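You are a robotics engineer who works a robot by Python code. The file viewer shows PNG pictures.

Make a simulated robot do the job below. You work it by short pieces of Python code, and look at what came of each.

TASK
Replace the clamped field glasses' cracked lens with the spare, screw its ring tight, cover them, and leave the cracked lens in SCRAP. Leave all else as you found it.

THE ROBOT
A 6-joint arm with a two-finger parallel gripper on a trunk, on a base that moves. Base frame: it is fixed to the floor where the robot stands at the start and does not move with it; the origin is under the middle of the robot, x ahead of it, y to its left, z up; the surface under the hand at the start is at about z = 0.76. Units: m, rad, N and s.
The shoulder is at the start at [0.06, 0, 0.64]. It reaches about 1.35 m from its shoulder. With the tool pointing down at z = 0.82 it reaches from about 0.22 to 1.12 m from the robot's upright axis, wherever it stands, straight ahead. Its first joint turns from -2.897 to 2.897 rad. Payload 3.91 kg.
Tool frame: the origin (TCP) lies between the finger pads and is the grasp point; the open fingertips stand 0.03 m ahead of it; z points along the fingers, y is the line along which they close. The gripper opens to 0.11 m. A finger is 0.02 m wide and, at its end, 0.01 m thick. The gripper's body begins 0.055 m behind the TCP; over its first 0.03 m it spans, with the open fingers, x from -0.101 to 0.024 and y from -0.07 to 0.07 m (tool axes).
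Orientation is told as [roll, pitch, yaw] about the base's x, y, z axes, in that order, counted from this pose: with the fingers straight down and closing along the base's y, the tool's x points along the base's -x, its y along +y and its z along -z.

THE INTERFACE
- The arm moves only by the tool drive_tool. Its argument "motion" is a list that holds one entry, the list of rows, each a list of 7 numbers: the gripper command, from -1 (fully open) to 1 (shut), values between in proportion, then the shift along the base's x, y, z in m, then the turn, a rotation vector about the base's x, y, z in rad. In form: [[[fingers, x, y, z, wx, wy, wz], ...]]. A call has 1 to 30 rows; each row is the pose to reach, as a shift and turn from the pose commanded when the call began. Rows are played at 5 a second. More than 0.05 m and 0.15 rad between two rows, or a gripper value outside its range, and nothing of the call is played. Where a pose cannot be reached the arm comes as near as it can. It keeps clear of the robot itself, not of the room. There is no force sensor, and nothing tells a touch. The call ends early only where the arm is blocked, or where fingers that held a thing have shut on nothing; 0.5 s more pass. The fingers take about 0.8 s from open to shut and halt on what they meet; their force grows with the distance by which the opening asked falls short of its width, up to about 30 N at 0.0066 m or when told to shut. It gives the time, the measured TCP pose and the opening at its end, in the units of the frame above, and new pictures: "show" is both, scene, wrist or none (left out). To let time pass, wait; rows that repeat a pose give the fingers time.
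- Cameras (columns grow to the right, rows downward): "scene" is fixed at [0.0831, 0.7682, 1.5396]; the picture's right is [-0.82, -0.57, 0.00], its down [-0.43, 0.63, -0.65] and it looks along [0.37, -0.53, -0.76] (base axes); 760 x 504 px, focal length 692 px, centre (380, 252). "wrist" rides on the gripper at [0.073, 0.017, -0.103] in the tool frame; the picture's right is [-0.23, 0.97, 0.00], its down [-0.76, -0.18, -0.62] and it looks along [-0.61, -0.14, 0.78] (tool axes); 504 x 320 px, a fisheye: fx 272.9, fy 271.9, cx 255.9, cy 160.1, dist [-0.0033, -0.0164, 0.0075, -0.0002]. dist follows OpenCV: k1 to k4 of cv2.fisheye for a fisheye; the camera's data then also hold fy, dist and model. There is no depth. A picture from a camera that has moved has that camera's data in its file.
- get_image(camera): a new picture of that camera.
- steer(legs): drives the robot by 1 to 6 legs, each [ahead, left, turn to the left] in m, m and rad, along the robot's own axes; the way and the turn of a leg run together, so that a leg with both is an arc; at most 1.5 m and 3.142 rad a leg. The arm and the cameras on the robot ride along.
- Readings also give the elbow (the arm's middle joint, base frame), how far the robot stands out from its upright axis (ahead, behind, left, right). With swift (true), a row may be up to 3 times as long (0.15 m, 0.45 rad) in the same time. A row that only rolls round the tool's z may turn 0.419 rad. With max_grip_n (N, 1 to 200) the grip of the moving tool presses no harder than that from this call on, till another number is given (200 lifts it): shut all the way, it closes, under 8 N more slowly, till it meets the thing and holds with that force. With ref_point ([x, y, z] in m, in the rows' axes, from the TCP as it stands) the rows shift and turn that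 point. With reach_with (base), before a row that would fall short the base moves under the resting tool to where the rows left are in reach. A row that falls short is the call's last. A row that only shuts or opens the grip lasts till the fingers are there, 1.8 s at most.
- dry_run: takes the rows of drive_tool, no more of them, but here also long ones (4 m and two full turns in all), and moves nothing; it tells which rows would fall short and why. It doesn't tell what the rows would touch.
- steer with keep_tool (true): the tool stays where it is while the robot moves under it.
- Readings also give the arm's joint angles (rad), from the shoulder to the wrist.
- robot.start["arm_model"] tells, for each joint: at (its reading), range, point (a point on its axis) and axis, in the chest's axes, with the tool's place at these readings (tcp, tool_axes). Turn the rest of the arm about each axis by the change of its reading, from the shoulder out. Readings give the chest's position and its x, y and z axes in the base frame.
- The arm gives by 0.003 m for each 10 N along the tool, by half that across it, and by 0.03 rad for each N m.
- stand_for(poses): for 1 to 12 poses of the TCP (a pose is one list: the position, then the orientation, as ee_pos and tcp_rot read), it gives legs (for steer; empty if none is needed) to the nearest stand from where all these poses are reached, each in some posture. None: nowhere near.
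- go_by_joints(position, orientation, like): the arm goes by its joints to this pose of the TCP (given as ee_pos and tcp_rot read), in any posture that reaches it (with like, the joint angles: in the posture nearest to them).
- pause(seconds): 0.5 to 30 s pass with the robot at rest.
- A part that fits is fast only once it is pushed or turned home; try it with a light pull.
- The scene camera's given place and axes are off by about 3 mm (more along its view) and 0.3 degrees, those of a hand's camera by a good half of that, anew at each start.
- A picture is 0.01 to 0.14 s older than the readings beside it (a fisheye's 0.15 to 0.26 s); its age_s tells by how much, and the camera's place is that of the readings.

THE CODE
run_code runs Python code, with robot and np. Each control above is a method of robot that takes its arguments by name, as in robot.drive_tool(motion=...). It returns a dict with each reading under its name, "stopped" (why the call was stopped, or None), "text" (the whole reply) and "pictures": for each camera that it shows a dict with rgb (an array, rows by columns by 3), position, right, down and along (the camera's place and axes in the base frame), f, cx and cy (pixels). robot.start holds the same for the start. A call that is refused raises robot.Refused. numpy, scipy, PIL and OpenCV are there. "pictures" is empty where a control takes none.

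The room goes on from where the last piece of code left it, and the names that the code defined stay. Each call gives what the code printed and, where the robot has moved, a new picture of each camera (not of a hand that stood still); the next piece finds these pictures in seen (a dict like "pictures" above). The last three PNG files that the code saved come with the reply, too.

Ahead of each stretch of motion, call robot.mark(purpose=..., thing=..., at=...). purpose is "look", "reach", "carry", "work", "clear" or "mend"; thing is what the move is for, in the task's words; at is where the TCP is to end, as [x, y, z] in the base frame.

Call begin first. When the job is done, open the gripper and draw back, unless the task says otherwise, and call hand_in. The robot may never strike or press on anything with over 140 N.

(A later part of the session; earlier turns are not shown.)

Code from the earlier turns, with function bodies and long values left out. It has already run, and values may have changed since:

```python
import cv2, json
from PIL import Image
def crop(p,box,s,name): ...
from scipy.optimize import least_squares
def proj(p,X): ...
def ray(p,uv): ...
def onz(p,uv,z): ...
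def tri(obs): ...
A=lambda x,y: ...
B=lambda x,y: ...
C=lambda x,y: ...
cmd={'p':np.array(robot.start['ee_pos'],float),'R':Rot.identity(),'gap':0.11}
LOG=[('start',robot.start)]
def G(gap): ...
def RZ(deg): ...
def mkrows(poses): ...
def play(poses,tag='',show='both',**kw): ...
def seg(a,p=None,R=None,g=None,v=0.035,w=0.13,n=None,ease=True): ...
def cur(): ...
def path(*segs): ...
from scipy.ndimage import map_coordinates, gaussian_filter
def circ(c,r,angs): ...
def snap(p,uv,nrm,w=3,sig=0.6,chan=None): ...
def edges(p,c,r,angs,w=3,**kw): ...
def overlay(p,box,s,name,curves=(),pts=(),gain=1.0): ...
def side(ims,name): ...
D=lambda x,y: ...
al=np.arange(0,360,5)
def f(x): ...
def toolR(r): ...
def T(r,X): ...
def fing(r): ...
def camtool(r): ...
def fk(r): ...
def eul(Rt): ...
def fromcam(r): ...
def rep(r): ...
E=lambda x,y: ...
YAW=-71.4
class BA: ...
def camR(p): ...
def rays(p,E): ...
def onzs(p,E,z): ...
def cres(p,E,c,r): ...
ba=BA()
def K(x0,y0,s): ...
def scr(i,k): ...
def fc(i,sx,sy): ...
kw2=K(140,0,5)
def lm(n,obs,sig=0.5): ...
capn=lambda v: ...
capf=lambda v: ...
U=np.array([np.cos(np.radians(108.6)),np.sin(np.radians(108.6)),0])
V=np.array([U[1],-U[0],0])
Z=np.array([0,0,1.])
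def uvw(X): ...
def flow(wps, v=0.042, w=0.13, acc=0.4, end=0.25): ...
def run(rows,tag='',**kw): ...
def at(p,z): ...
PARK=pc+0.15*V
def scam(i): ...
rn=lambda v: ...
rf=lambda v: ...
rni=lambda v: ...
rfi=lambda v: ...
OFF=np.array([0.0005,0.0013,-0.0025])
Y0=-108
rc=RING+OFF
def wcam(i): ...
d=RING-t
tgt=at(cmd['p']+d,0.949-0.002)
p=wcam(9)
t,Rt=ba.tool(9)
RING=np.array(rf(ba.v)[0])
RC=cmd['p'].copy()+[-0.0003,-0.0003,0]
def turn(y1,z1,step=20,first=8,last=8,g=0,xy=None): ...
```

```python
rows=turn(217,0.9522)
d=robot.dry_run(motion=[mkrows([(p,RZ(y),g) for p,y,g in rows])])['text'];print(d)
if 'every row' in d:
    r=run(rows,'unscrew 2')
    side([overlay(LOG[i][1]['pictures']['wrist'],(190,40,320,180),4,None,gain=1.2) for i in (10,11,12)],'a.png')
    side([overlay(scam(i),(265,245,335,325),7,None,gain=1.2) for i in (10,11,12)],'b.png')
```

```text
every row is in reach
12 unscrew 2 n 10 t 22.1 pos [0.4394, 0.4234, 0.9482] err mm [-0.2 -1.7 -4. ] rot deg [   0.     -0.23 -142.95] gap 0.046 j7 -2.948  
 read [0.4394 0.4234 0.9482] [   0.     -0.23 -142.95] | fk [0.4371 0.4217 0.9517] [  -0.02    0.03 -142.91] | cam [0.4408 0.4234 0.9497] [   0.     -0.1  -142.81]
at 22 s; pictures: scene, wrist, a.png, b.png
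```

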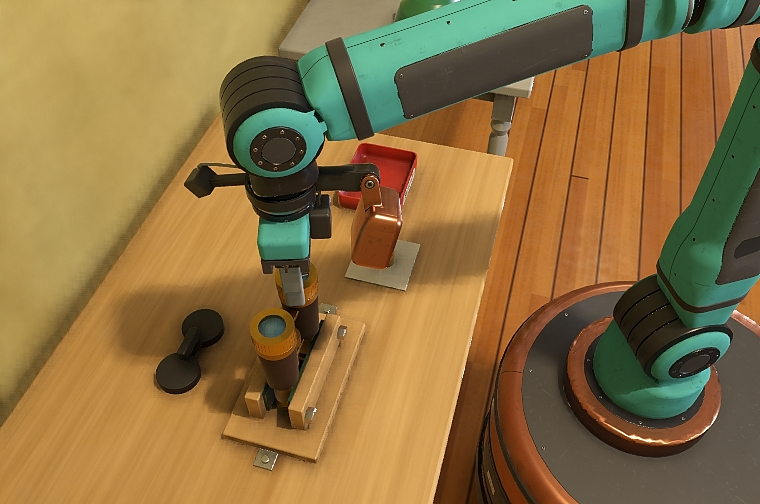

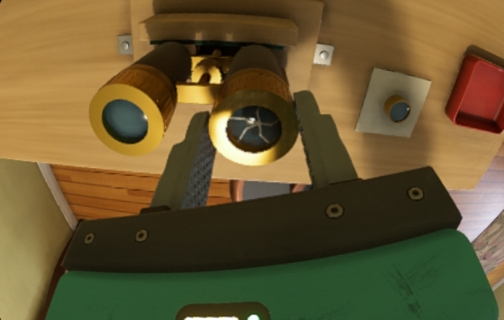

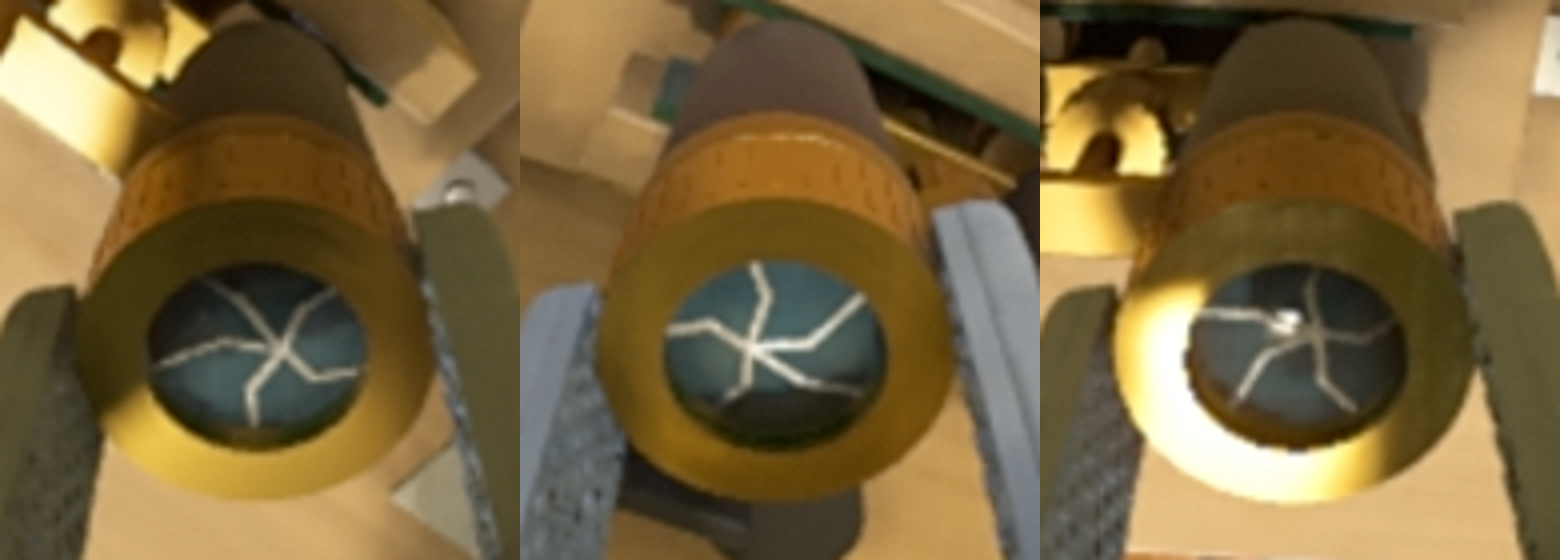

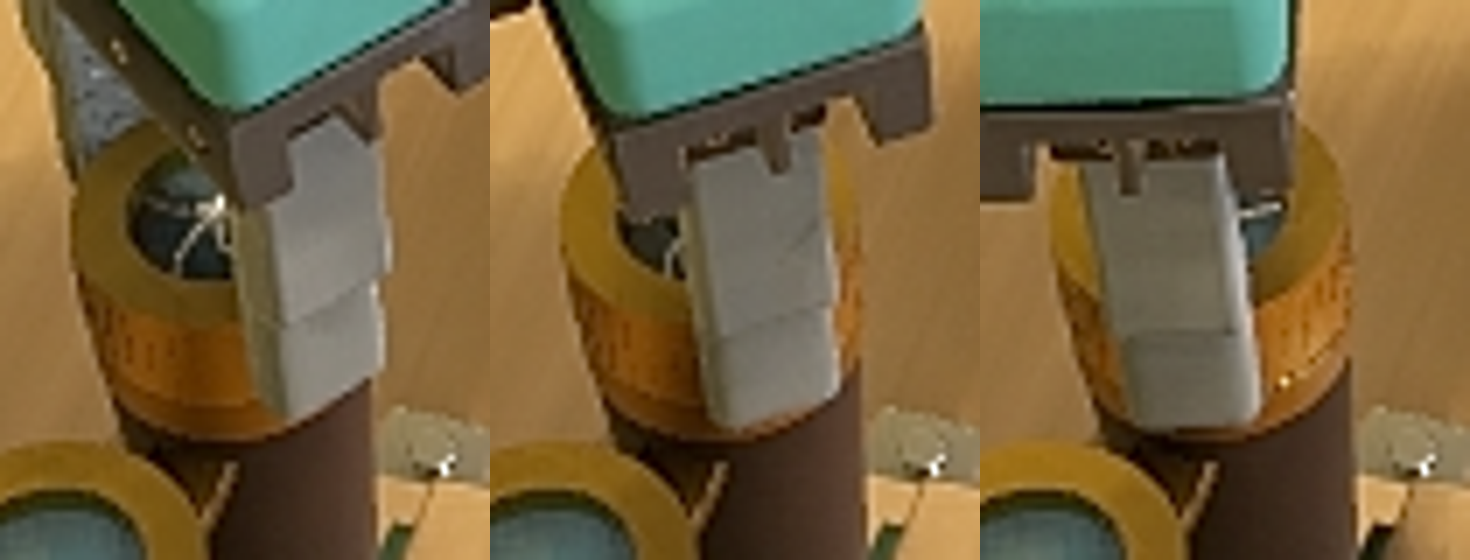

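```python
def fitc(p,E,c0,r,free='xy'):
    idx=['xyzr'.index(k) for k in free]; x0=np.r_[c0,r]
    def f(y): x=x0.copy();x[idx]=y; return cres(p,E,x[:3],x[3])
    o=least_squares(f,x0[idx],x_scale=0.001,loss='soft_l1',f_scale=0.4); x=x0.copy();x[idx]=o.x; return x,round(float(np.std(o.fun)),2)
for i,an in [(5,np.arange(-10,50,4)),(9,np.arange(-10,50,4)),(10,np.arange(5,50,4)),(11,np.arange(-5,50,4)),(5,np.arange(-130,-85,4)),(12,np.arange(-130,-85,4))]:
    p=scam(i);print(i,fitc(p,edges(p,RING,0.0235,an,w=2,chan=[-1,-.5,1.5]),RING,0.0235,'z'))
for i in (10,12):
    p=wcam(i); ba.ci(i,'w',rni,edges(p,*rni(ba.v),np.arange(0,360,8),w=3),tag='ring'); ba.solve(only=['f%d'%i]); p=ba.cam(i,'w'); print(i,ba.tool(i)[0], fitc(p,edges(p,RING,0.0145,np.arange(0,360,8),w=3,chan=[1,0.3,-1.3]),RING,0.0145,'z'))
ims=[]
for i in (9,10,11,12):
    p=wcam(i); t,Rt=ba.tool(i); a=np.radians(np.linspace(-65,90,1200)); zz=np.linspace(0.010,0.052,250)
    X=np.stack([0.0235*np.cos(a)[None]+0*zz[:,None],0.0235*np.sin(a)[None]+0*zz[:,None],zz[:,None]+0*a[None]],-1).reshape(-1,3)
    uv=proj(p,t+X@Rt.T).reshape(250,1200,2).astype(np.float32)-0.5
    im=cv2.remap(np.asarray(p['rgb']),uv[...,0],uv[...,1],cv2.INTER_CUBIC).astype(float)[...,0]; im=im/gaussian_filter(im,25); ims.append(np.clip(128+(im-1)*700,0,255))
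Image.fromarray(np.vstack(ims).astype(np.uint8)).save('a.png')
overlay(ba.cam(12,'w'),(330,30,504,170),7,'b.png')
```

```text
5 (array([0.4389, 0.4236, 0.9334, 0.0235]), 0.14)
9 (array([0.4389, 0.4236, 0.934 , 0.0235]), 0.71)
10 (array([0.4389, 0.4236, 0.9327, 0.0235]), 0.05)
11 (array([0.4389, 0.4236, 0.9332, 0.0235]), 0.14)
5 (array([0.4389, 0.4236, 0.933 , 0.0235]), 0.12)
12 (array([0.4389, 0.4236, 0.9337, 0.0235]), 0.36)
cost 93.8 853
cost 94.4 898
10 [0.4391 0.4242 0.9487] (array([0.4389, 0.4236, 0.9331, 0.0145]), 0.24)
cost 99.7 916
cost 100.7 961
12 [0.4402 0.4239 0.9499] (array([0.4389, 0.4236, 0.9332, 0.0145]), 0.82)
cost 100.7 961
cost 100.7 961
cost 106.6 979
cost 106.6 979
at 22 s; pictures: a.png, b.png
```

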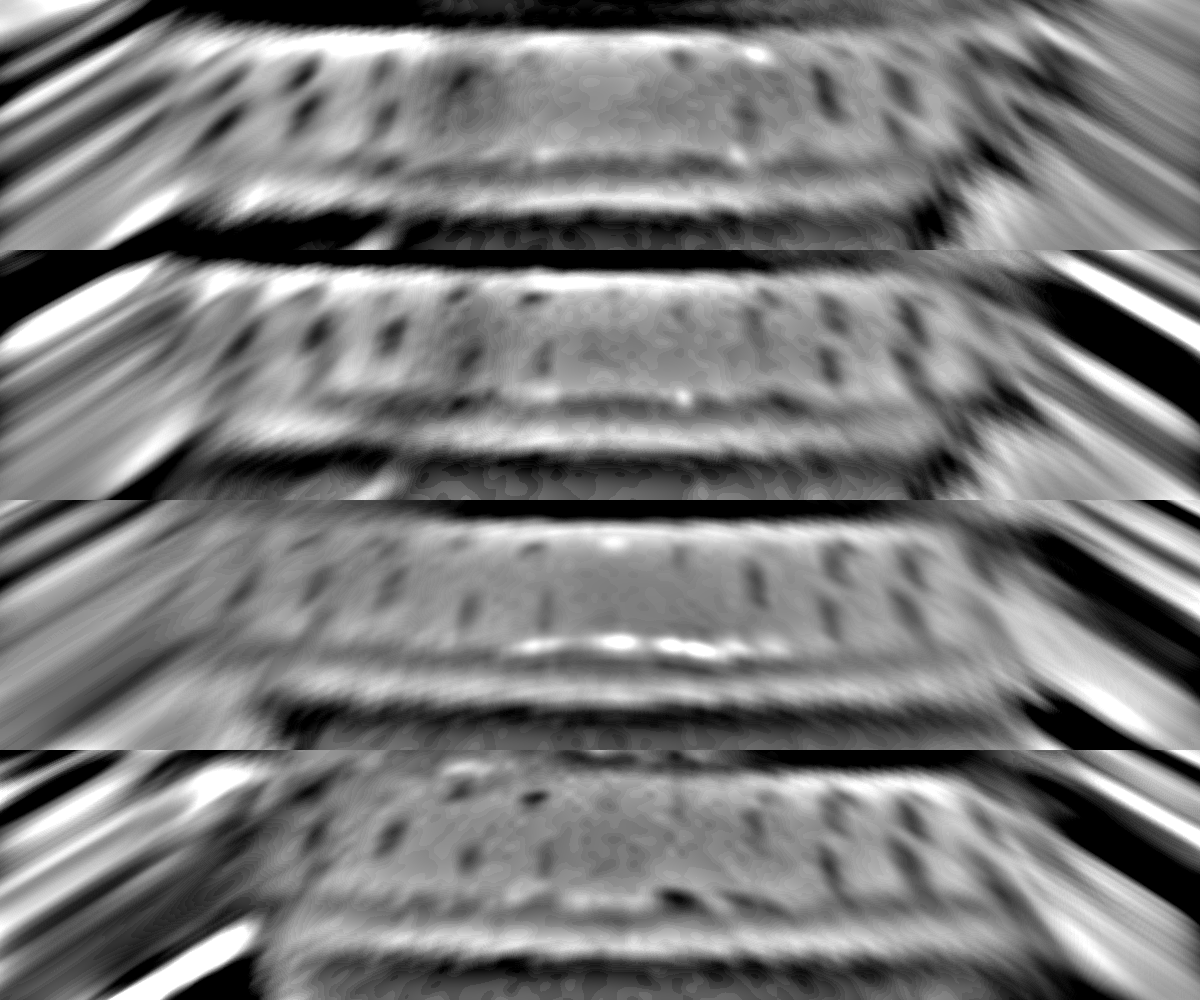

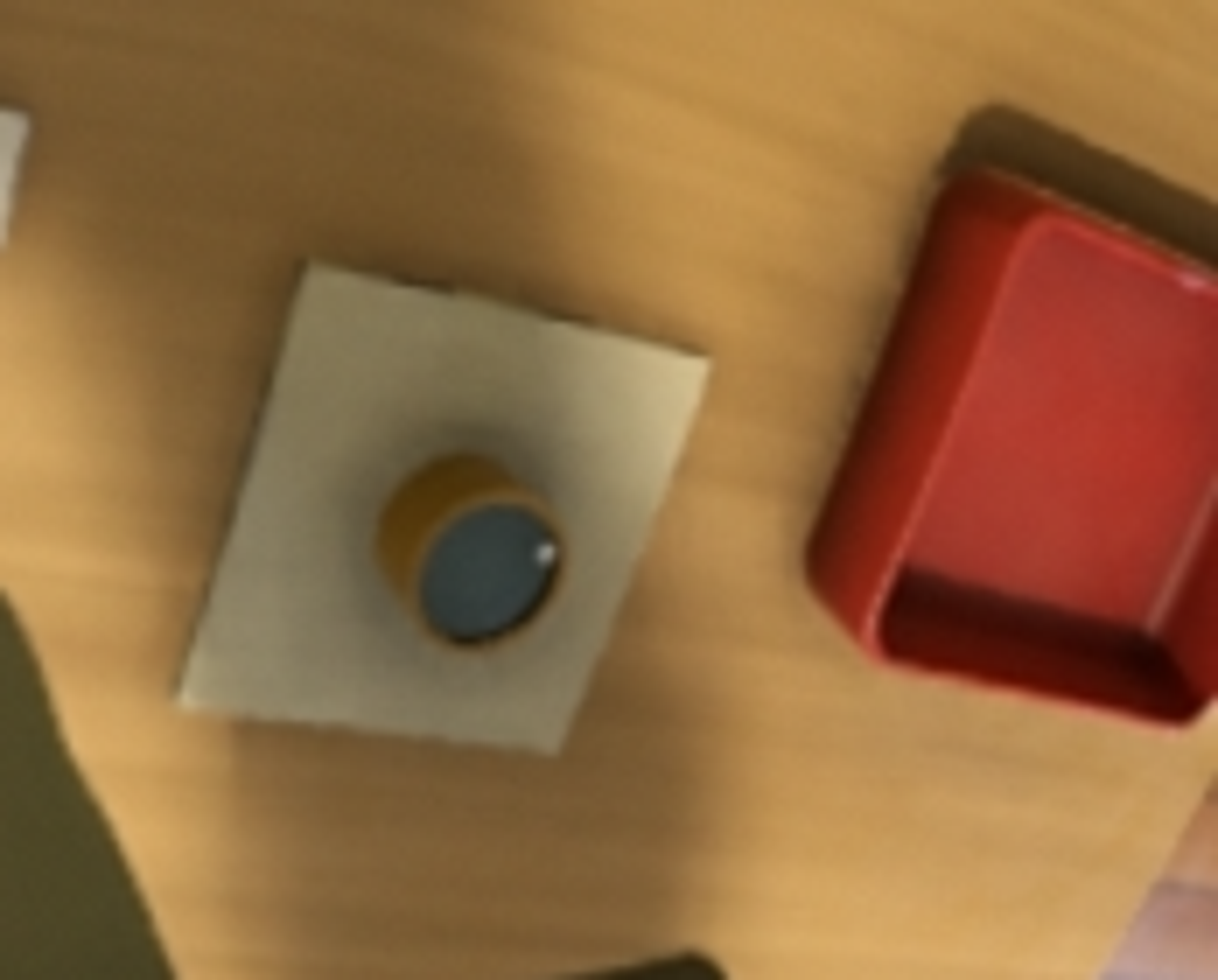

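```python
def yrows(rows): return [[G(g)]+list(map(float,np.asarray(p)-cmd['p']))+[0.,0.,float(np.radians(y-cmd['yaw']))] for p,y,g in rows]
def run(rows,tag='',show='both',**kw):
    r=robot.drive_tool(motion=[yrows(rows)],show=show,**kw)
    p,y,g=rows[-1]; cmd.update(p=np.array(p,float),R=RZ(y),gap=g,yaw=y); r['cmd']=dict(cmd); LOG.append((tag,r))
    print(len(LOG)-1,tag,'n',len(rows),'t',r['time_s'],'cmd',cmd['p'],round(y,1),'err mm',((np.array(r['ee_pos'])-cmd['p'])*1000).round(1),'yaw err',round((np.degrees(r['tcp_rot'][2])-y+180)%360-180,2),'gap',r['finger_gap'],'j7',r['joint angles'][-1],r['stopped'] or '')
    if r['stopped']: print(r['text'])
    if 'wrist' in r['pictures']: rep(r)
    return r
def dry(rows): return robot.dry_run(motion=[yrows(rows)])['text']
robot.mark(purpose='work',thing="cracked lens's ring",at=list(at(RING,0.952)))
r=run([(at(RC,0.9478),217,0.058)],'ease open')
rows=turn(Y0,0.9478,step=23,first=10,last=10,g=0.058); d=dry(rows); print(d); assert 'every row' in d
r=run(rows,'wind back')
r=run([(at(RC,0.9478),Y0,0)],'grip ring 2')
r=run(turn(Y0+130,0.9525,step=23),'unscrew 3')
n=len(LOG)
side([overlay(LOG[i][1]['pictures']['wrist'],(190,40,320,180),4,None,gain=1.2) for i in (10,n-2,n-1)],'a.png')
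side([overlay(scam(i),(265,245,335,325),7,None,gain=1.2) for i in (10,n-2,n-1)],'b.png')
```

```text
13 ease open n 1 t 22.9 cmd [0.4396 0.4251 0.9478] 217 err mm [-0.9 -2.3  2.8] yaw err 0.16 gap 0.0578 j7 -2.95 
 read [0.4387 0.4228 0.9506] [   0.     -0.29 -142.84] | fk [0.4364 0.4213 0.9512] [   0.02   -0.14 -142.79] | cam [0.4403 0.4233 0.9505] [  -0.03   -0.16 -142.72]
every row is in reach
14 wind back n 16 t 26.8 cmd [0.4396 0.4251 0.9478] -108.0 err mm [-1.2 -2.   2.4] yaw err 0.11 gap 0.0578 j7 2.728 
 read [0.4384 0.4231 0.9502] [   0.11   -0.06 -107.89] | fk [0.4358 0.4213 0.9512] [   0.19    0.02 -107.97] | cam [0.4401 0.423  0.9502] [   0.15   -0.09 -107.89]
15 grip ring 2 n 1 t 27.7 cmd [0.4396 0.4251 0.9478] -108 err mm [-0.7 -1.9  2.5] yaw err -0.0 gap 0.0461 j7 2.73 
 read [0.4389 0.4232 0.9503] [   0.     -0.17 -108.  ] | fk [0.4363 0.4217 0.9514] [   0.14   -0.08 -108.08] | cam [0.4402 0.4236 0.9505] [   0.03   -0.19 -108.1 ]
16 unscrew 3 n 7 t 29.8 cmd [0.4396 0.4251 0.9525] 22.0 err mm [-0.6 -1.9 -1.8] yaw err 0.06 gap 0.0461 j7 0.456 
 read [0.439  0.4232 0.9507] [ 0.06 -0.17 22.06] | fk [0.4362 0.4221 0.9524] [ 0.19 -0.33 22.17] | cam [0.4397 0.4237 0.95  ] [-0.03 -0.13 22.18]
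at 30 s; pictures: scene, wrist, a.png, b.png
```

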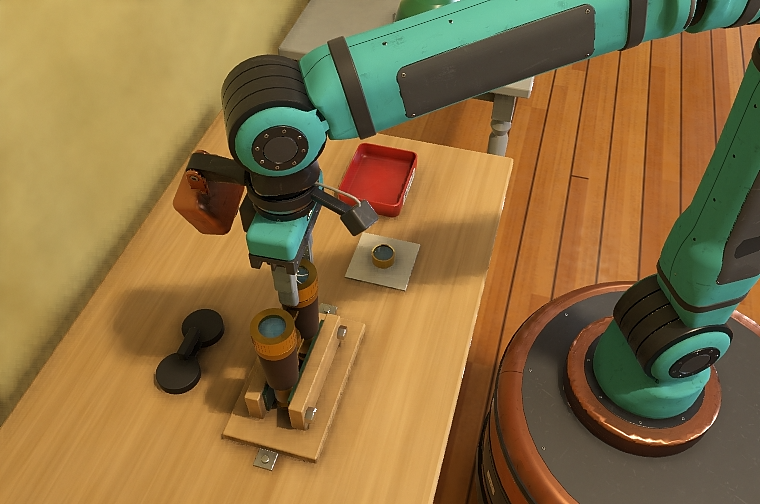

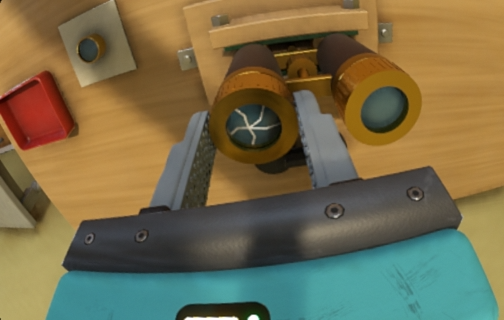

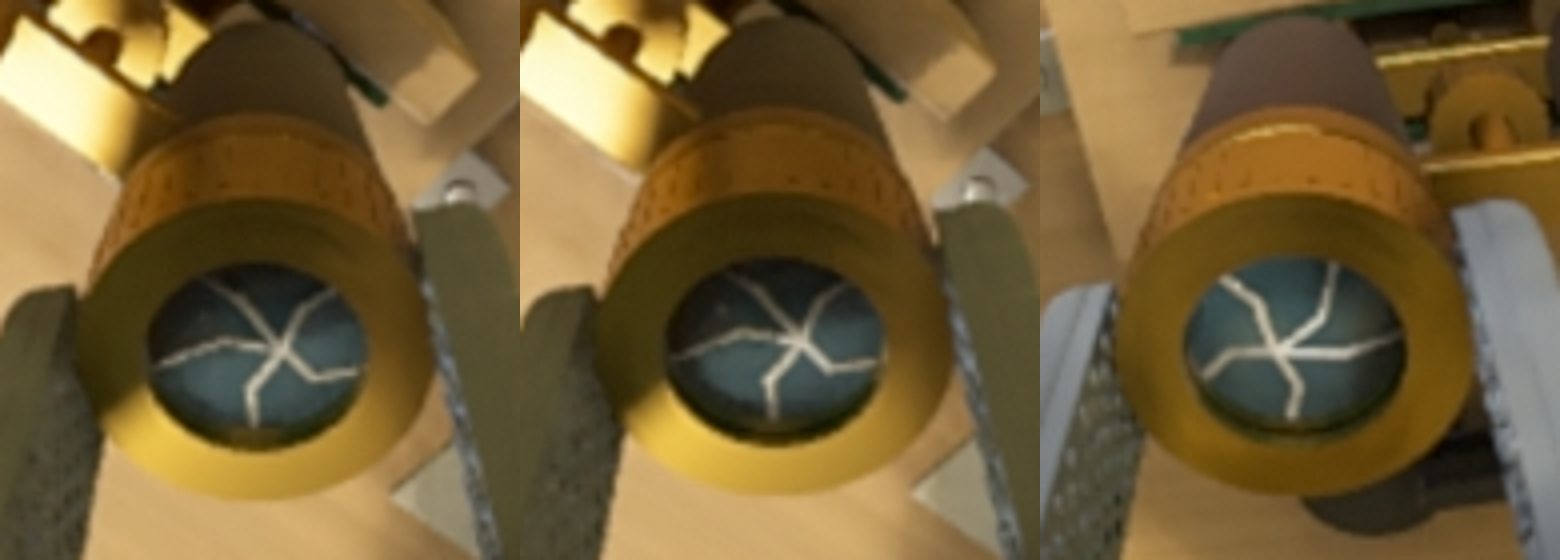

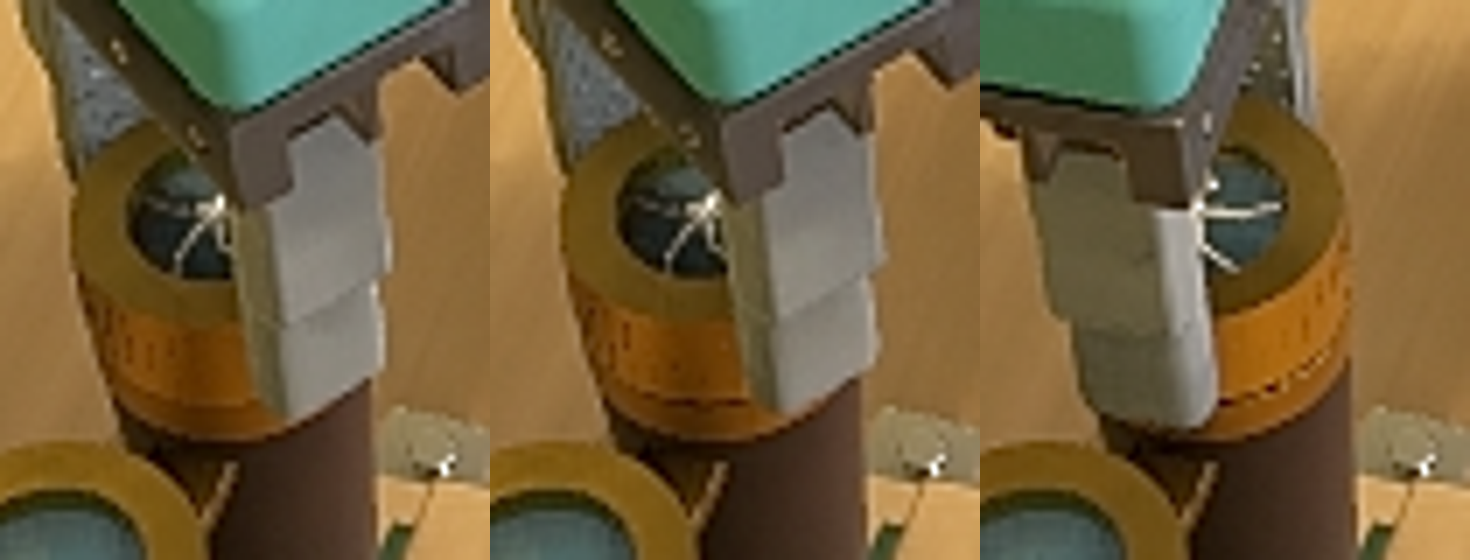

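```python
def zmeas(r): return (r['ee_pos'][2]+fk(r)[0][2]-0.0013+fromcam(r)[0][2])/3
r=run(turn(122,0.953,step=23),'unscrew 4');print(zmeas(r))
if zmeas(r)<0.953:
    r=run(turn(217,0.9535,step=23),'unscrew 5');print(zmeas(r))
n=len(LOG)
side([overlay(LOG[i][1]['pictures']['wrist'],(190,40,320,180),4,None,gain=1.2) for i in (10,n-2,n-1)],'a.png')
side([overlay(scam(i),(265,245,335,325),7,None,gain=1.2) for i in (10,n-2,n-1)],'b.png')
```

```text
17 unscrew 4 n 6 t 31.6 cmd [0.4396 0.4251 0.953 ] 122.0 err mm [-0.6 -1.8 -2.1] yaw err 0.21 gap 0.0461 j7 -1.292 
 read [0.439  0.4233 0.9509] [  0.17  -0.11 122.21] | fk [0.4366 0.4217 0.9518] [  0.11  -0.1  122.18] | cam [0.4393 0.424  0.9508] [  0.06  -0.14 122.23]
0.9507227471675077
18 unscrew 5 n 6 t 33.3 cmd [0.4396 0.4251 0.9535] 217.0 err mm [-1.4 -0.8 -2.5] yaw err -0.18 gap 0.0461 j7 -2.939 
 read [0.4382 0.4243 0.951 ] [   0.23   -0.11 -143.18] | fk [0.4367 0.422  0.9528] [   0.15    0.   -143.27] | cam [0.4392 0.4243 0.9518] [   0.11   -0.16 -143.16]
0.9514279313287122
at 33 s; pictures: scene, wrist, a.png, b.png
```

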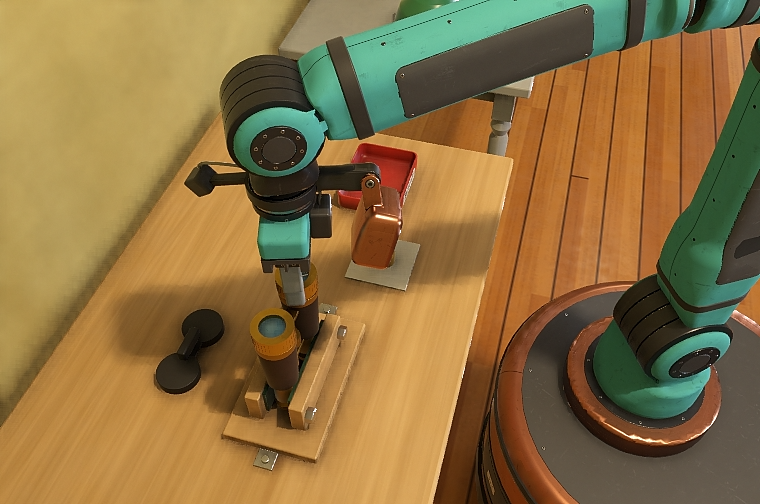

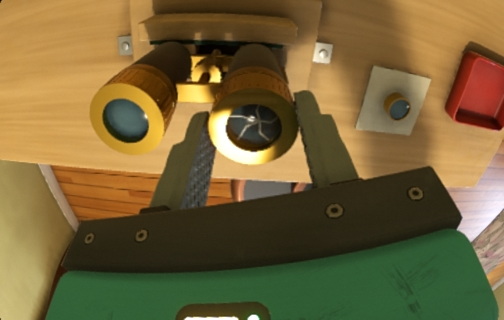

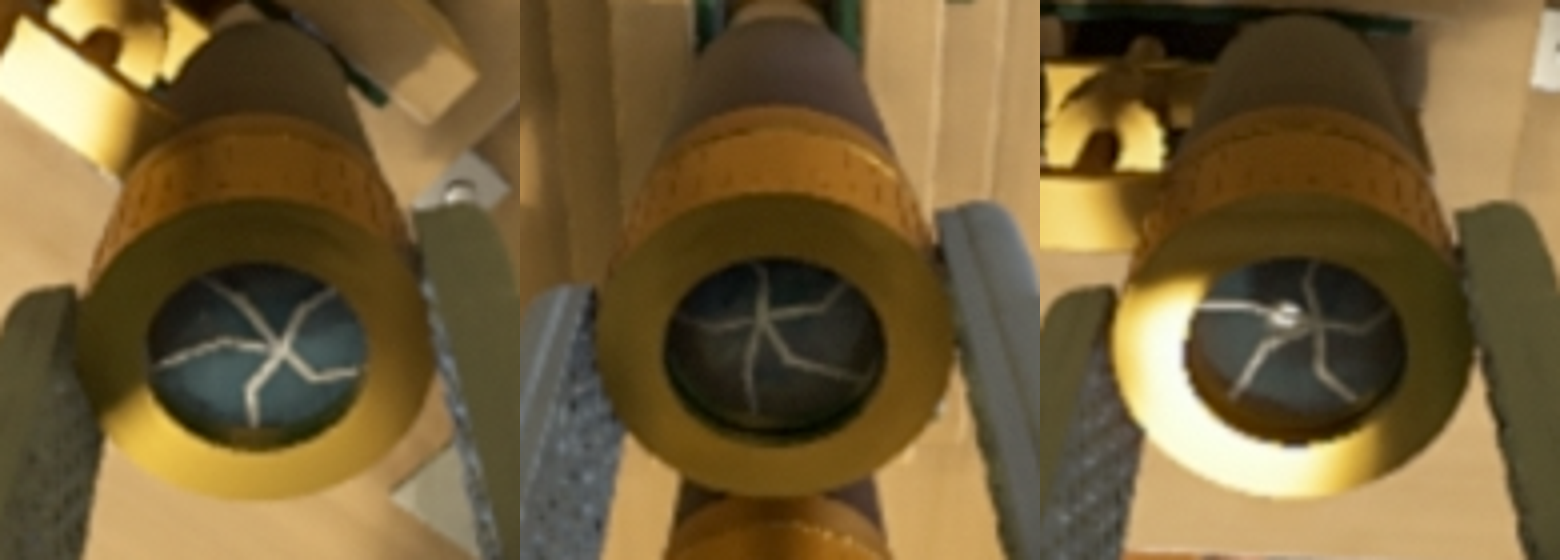

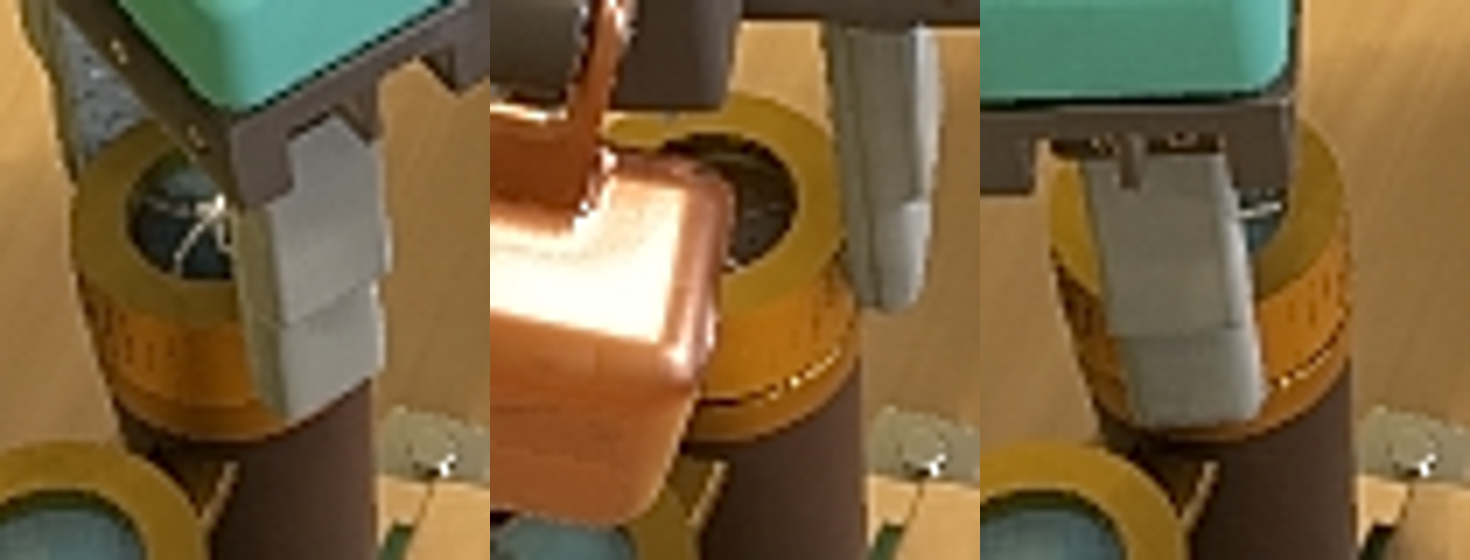

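```python
for i in (5,12,16,17,18):
    p=scam(i);o=[]
    for an,ch in [(np.arange(-125,-80,2),[0,-1,1.5]),(np.arange(-125,-80,2),[0,0,1])]:
        o.append(fitc(p,edges(p,RING+Z*0.001,0.0235,an,w=2,chan=ch),RING,0.0235,'z'))
    o.append(fitc(p,edges(p,RING+Z*0.001,0.0235,np.arange(170,205,2),w=2,chan=[1,-1.4,0]),RING,0.0235,'z'))
    print(i,[(round(a[2],5),b) for a,b in o])
side([overlay(scam(i),(290,255,325,315),12,None,gain=1.2) for i in (5,12,16,18)],'b.png')
side([overlay(LOG[i][1]['pictures']['wrist'],(205,55,305,170),8,None,gain=1.4) for i in (12,18)],'a.png')
```

```text
5 [(np.float64(0.93204), 0.22), (np.float64(0.92992), 0.67), (np.float64(0.93396), 0.12)]
12 [(np.float64(0.9343), 0.3), (np.float64(0.93432), 0.49), (np.float64(0.93557), 1.08)]
16 [(np.float64(0.93438), 0.23), (np.float64(0.93448), 0.39), (np.float64(0.93756), 0.7)]
17 [(np.float64(0.93447), 0.46), (np.float64(0.93453), 0.35), (np.float64(0.93532), 0.1)]
18 [(np.float64(0.935), 0.18), (np.float64(0.93501), 0.31), (np.float64(0.93745), 0.43)]
at 33 s; pictures: b.png, a.png
```

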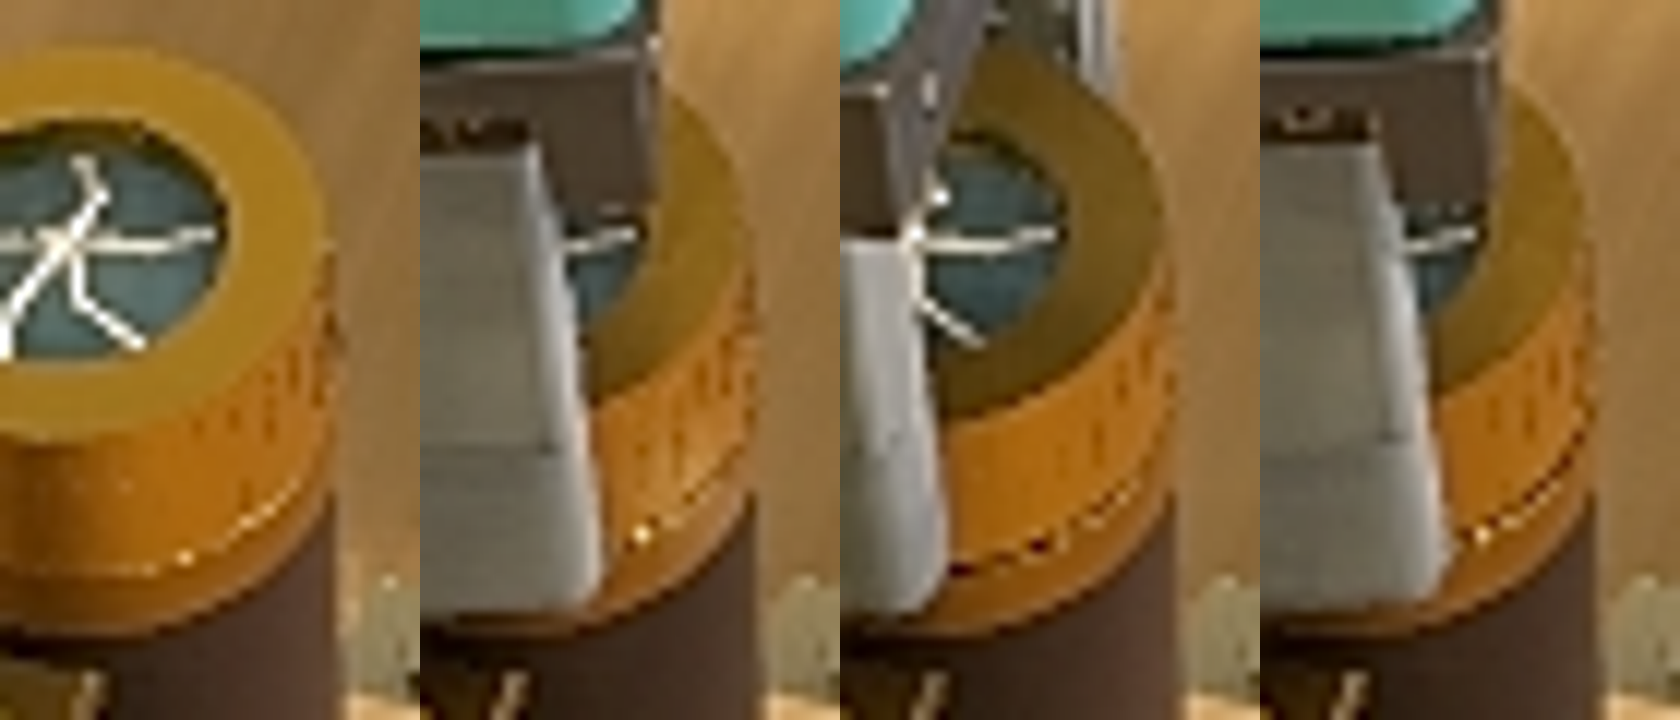

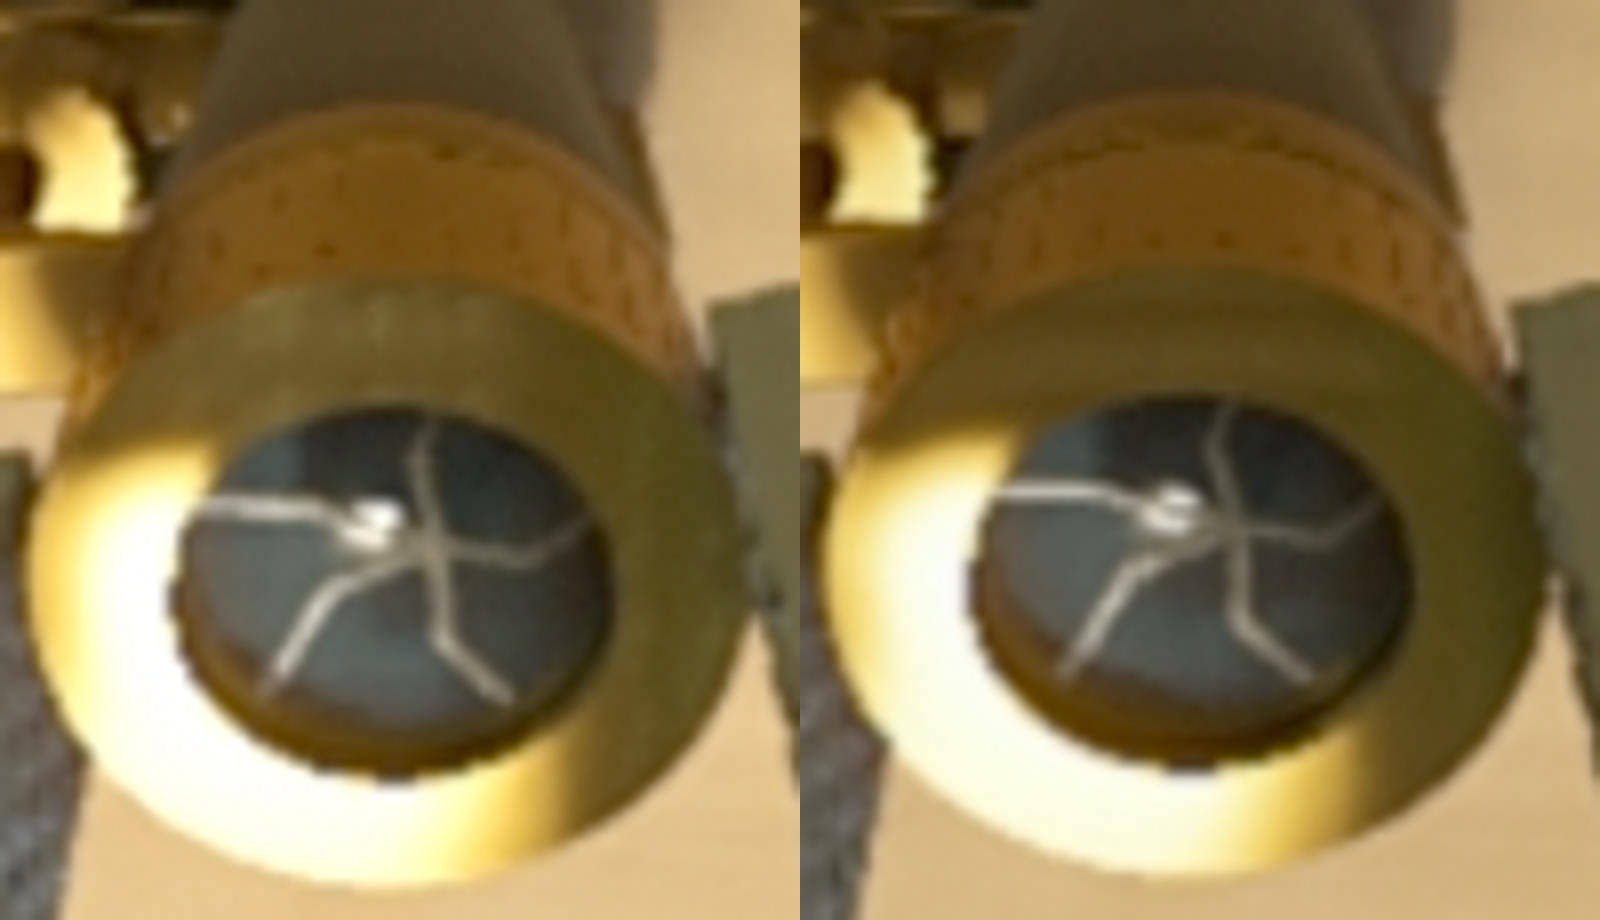

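```python
robot.mark(purpose='work',thing="cracked lens's ring",at=list(at(RING,0.955)))
r=run([(at(RC,0.9485),217,0.058)],'ease open')
r=run(turn(Y0,0.9485,step=23,first=10,last=10,g=0.058),'wind back')
r=run([(at(RC,0.9485),Y0,0)],'grip ring 3'); z0=zmeas(r); print(z0); IG=len(LOG)-1
for y,z in ((0,0.9535),(110,0.9538),(217,0.954)):
    r=run(turn(y,z,step=23.5),'unscrew');print(zmeas(r))
    if zmeas(r)>z0+0.0028 or r['stopped']: break
n=len(LOG)
side([overlay(LOG[i][1]['pictures']['wrist'],(190,40,320,180),4,None,gain=1.2) for i in (IG,n-2,n-1)],'a.png')
side([overlay(scam(i),(265,245,335,325),7,None,gain=1.2) for i in (IG,n-2,n-1)],'b.png')
```

```text
19 ease open n 1 t 34.3 cmd [0.4396 0.4251 0.9485] 217 err mm [-0.2 -2.3  2.5] yaw err -0.07 gap 0.0583 j7 -2.943 
 read [0.4394 0.4228 0.951 ] [   0.23   -0.23 -143.07] | fk [0.4361 0.4216 0.9522] [   0.2    -0.17 -143.04] | cam [0.4391 0.4237 0.952 ] [   0.12   -0.22 -143.09]
20 wind back n 16 t 38.2 cmd [0.4396 0.4251 0.9485] -108.0 err mm [-1.4 -0.1  1.5] yaw err -0.29 gap 0.0583 j7 2.733 
 read [0.4382 0.425  0.95  ] [   0.11    0.06 -108.29] | fk [0.4362 0.4219 0.9523] [   0.18    0.14 -108.26] | cam [0.4397 0.4229 0.9498] [   0.03    0.04 -108.3 ]
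21 grip ring 3 n 1 t 39.1 cmd [0.4396 0.4251 0.9485] -108 err mm [-0.9 -0.3  1.7] yaw err -0.0 gap 0.0459 j7 2.728 
 read [0.4387 0.4248 0.9502] [   0.06   -0.06 -108.  ] | fk [0.4365 0.4222 0.9525] [   0.13    0.05 -107.98] | cam [0.4407 0.4243 0.9514] [   0.04   -0.01 -107.97]
0.9509184305745088
22 unscrew n 6 t 41.0 cmd [0.4396 0.4251 0.9535] 0.0 err mm [-1.  -0.4 -3. ] yaw err -0.06 gap 0.0459 j7 0.845 
 read [0.4386 0.4247 0.9505] [ 0.06 -0.11 -0.06] | fk [0.4367 0.422  0.9529] [ 0.14 -0.24 -0.09] | cam [0.4411 0.4248 0.9518] [-0.05 -0.08 -0.08]
0.9513083525628568
23 unscrew n 6 t 42.8 cmd [0.4396 0.4251 0.9538] 110.0 err mm [ 0.  -2.5 -3.1] yaw err -0.16 gap 0.0459 j7 -1.077 
 read [0.4396 0.4226 0.9507] [  0.     0.   109.84] | fk [0.4371 0.4217 0.953 ] [ -0.04  -0.03 109.89] | cam [0.4405 0.4242 0.9511] [  0.05   0.1  109.9 ]
0.9511560539571239
24 unscrew n 6 t 44.6 cmd [0.4396 0.4251 0.954 ] 217.0 err mm [ 0.  -2.4 -3. ] yaw err -0.18 gap 0.0459 j7 -2.941 
 read [0.4396 0.4227 0.951 ] [   0.06   -0.06 -143.18] | fk [0.4363 0.4219 0.953 ] [   0.1     0.01 -143.17] | cam [0.4398 0.4245 0.9517] [  -0.03   -0.04 -143.14]
0.9514581893146182
at 45 s; pictures: scene, wrist, a.png, b.png
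```

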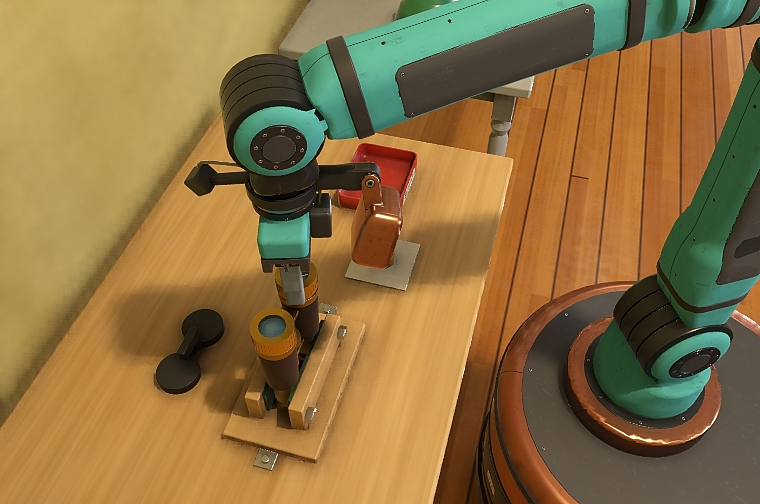

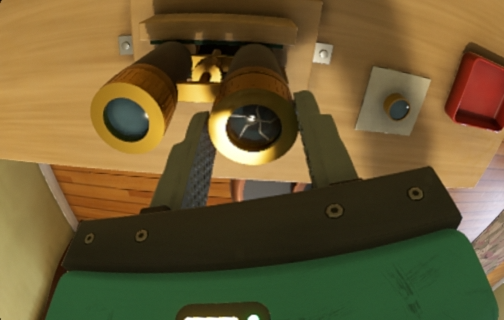

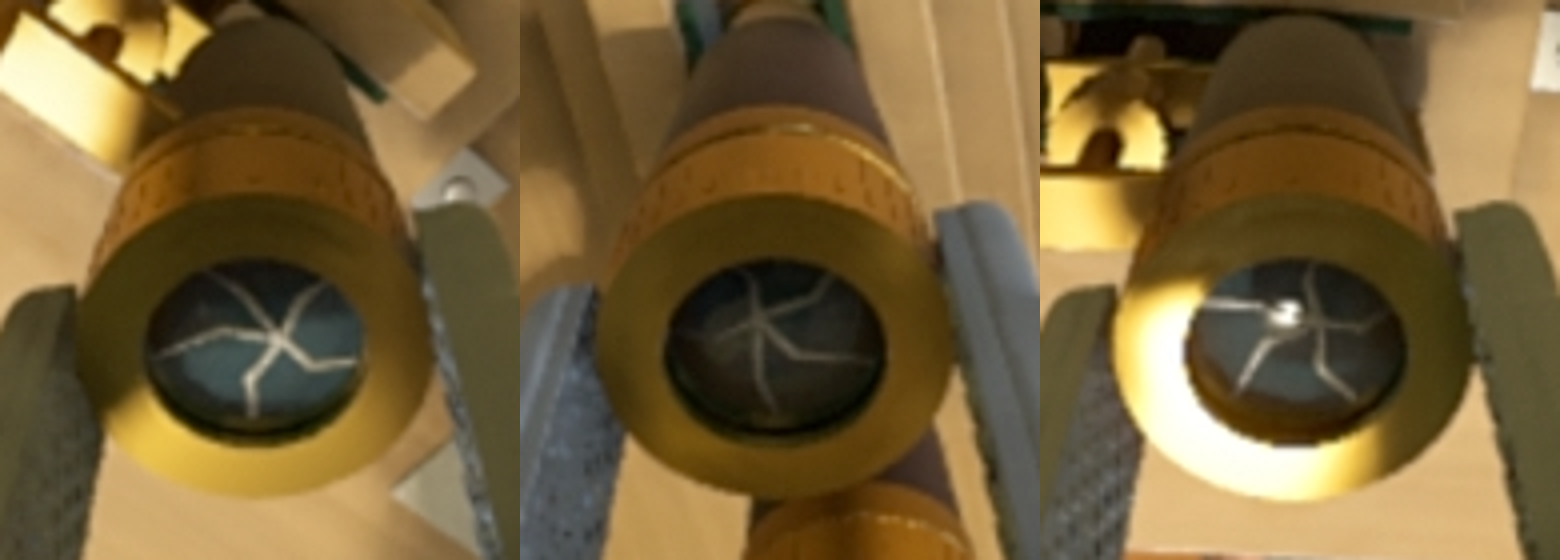

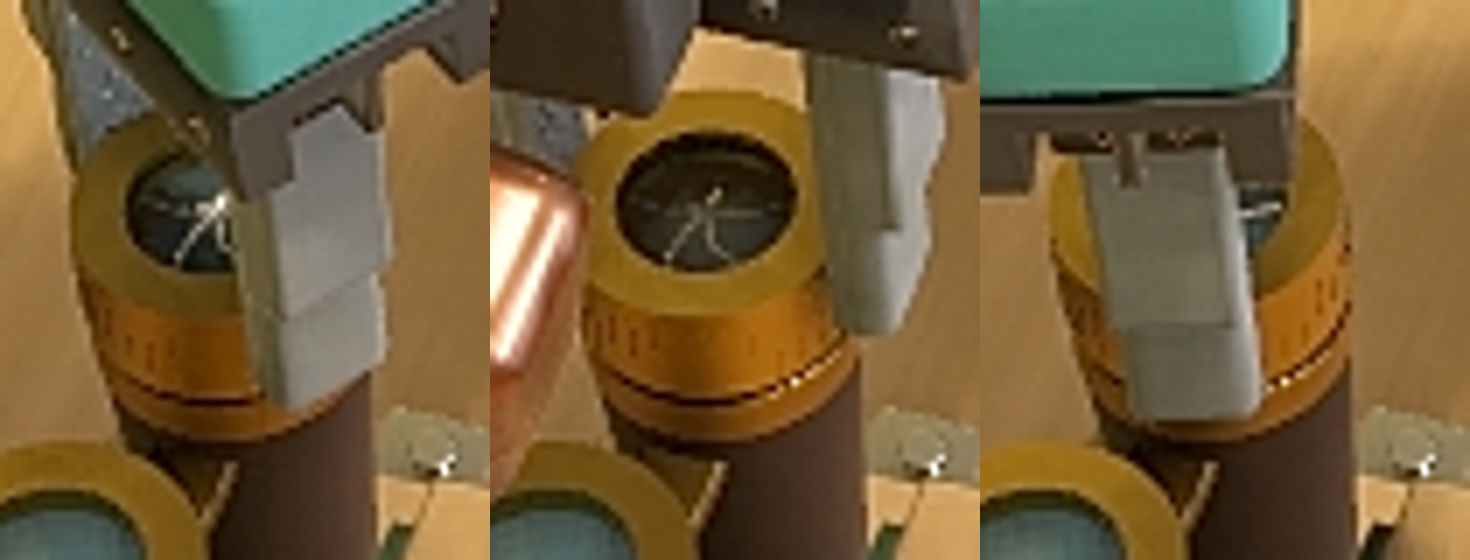

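```python
for i in (12,16,17,18,22,23,24):
    p=scam(i);o=[]
    for an,ch in [(np.arange(-125,-80,2),[0,-1,1.5]),(np.arange(-125,-80,2),[0,0,1])]:
        o.append(fitc(p,edges(p,RING+Z*0.001,0.0235,an,w=2,chan=ch),RING,0.0235,'z'))
    print(i,[(round(a[2],5),b) for a,b in o])
def shift(a,b,box,mask=None):
    A=np.asarray(a['rgb']).astype(float).mean(2);Bm=np.asarray(b['rgb']).astype(float).mean(2)
    yy,xx=np.mgrid[box[1]:box[3],box[0]:box[2]]; A=gaussian_filter(A,0.7);Bm=gaussian_filter(Bm,0.7)
    def f(x):
        s=map_coordinates(Bm,[yy+x[1],xx+x[0]],order=3); t=A[yy,xx]; return ((s-s.mean())/s.std()-(t-t.mean())/t.std()).ravel()
    o=least_squares(f,[0.01,0.01],diff_step=None); return o.x.round(2)
Wp=lambda i:LOG[i][1]['pictures']['wrist']; Sp=lambda i:LOG[i][1]['pictures']['scene']
for a,b in ((12,18),(18,24)):
    print(a,b,'crack',shift(Wp(a),Wp(b),(254,118,274,140)),'ring',shift(Wp(a),Wp(b),(225,150,275,170)),'other',shift(Wp(a),Wp(b),(95,95,160,155)))
for a,b in ((10,15),(15,21)):
    print(a,b,'crack',shift(Wp(a),Wp(b),(245,116,274,140)),'ring',shift(Wp(a),Wp(b),(225,153,285,170)),'other',shift(Wp(a),Wp(b),(105,15,175,80)),'scene ring',shift(Sp(a),Sp(b),(278,268,289,286)))
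side([overlay(scam(i),(270,255,325,315),9,None,gain=1.2) for i in (5,17,23)],'b.png')
side([overlay(Wp(i),(205,55,305,170),6,None,gain=1.4) for i in (12,18,24)],'a.png')
```

```text
12 [(np.float64(0.9343), 0.3), (np.float64(0.93432), 0.49)]
16 [(np.float64(0.93438), 0.23), (np.float64(0.93448), 0.39)]
17 [(np.float64(0.93447), 0.46), (np.float64(0.93453), 0.35)]
18 [(np.float64(0.935), 0.18), (np.float64(0.93501), 0.31)]
22 [(np.float64(0.93674), 0.7), (np.float64(0.93443), 1.14)]
23 [(np.float64(0.93505), 0.8), (np.float64(0.93519), 0.63)]
24 [(np.float64(0.93585), 0.43), (np.float64(0.93595), 0.24)]
12 18 crack [-0.26 -2.18] ring [-0.54 -1.41] other [ 0.5  -0.89]
18 24 crack [ 0.15 -0.44] ring [0.17 0.44] other [ 0.56 -0.84]
10 15 crack [-0.36 -2.08] ring [ 0.12 -1.31] other [ 0.45 -1.4 ] scene ring [-0.12 -0.41]
15 21 crack [ 0.13 -0.46] ring [0.13 0.45] other [ 0.75 -0.32] scene ring [-0.14 -0.45]
at 45 s; pictures: b.png, a.png
```

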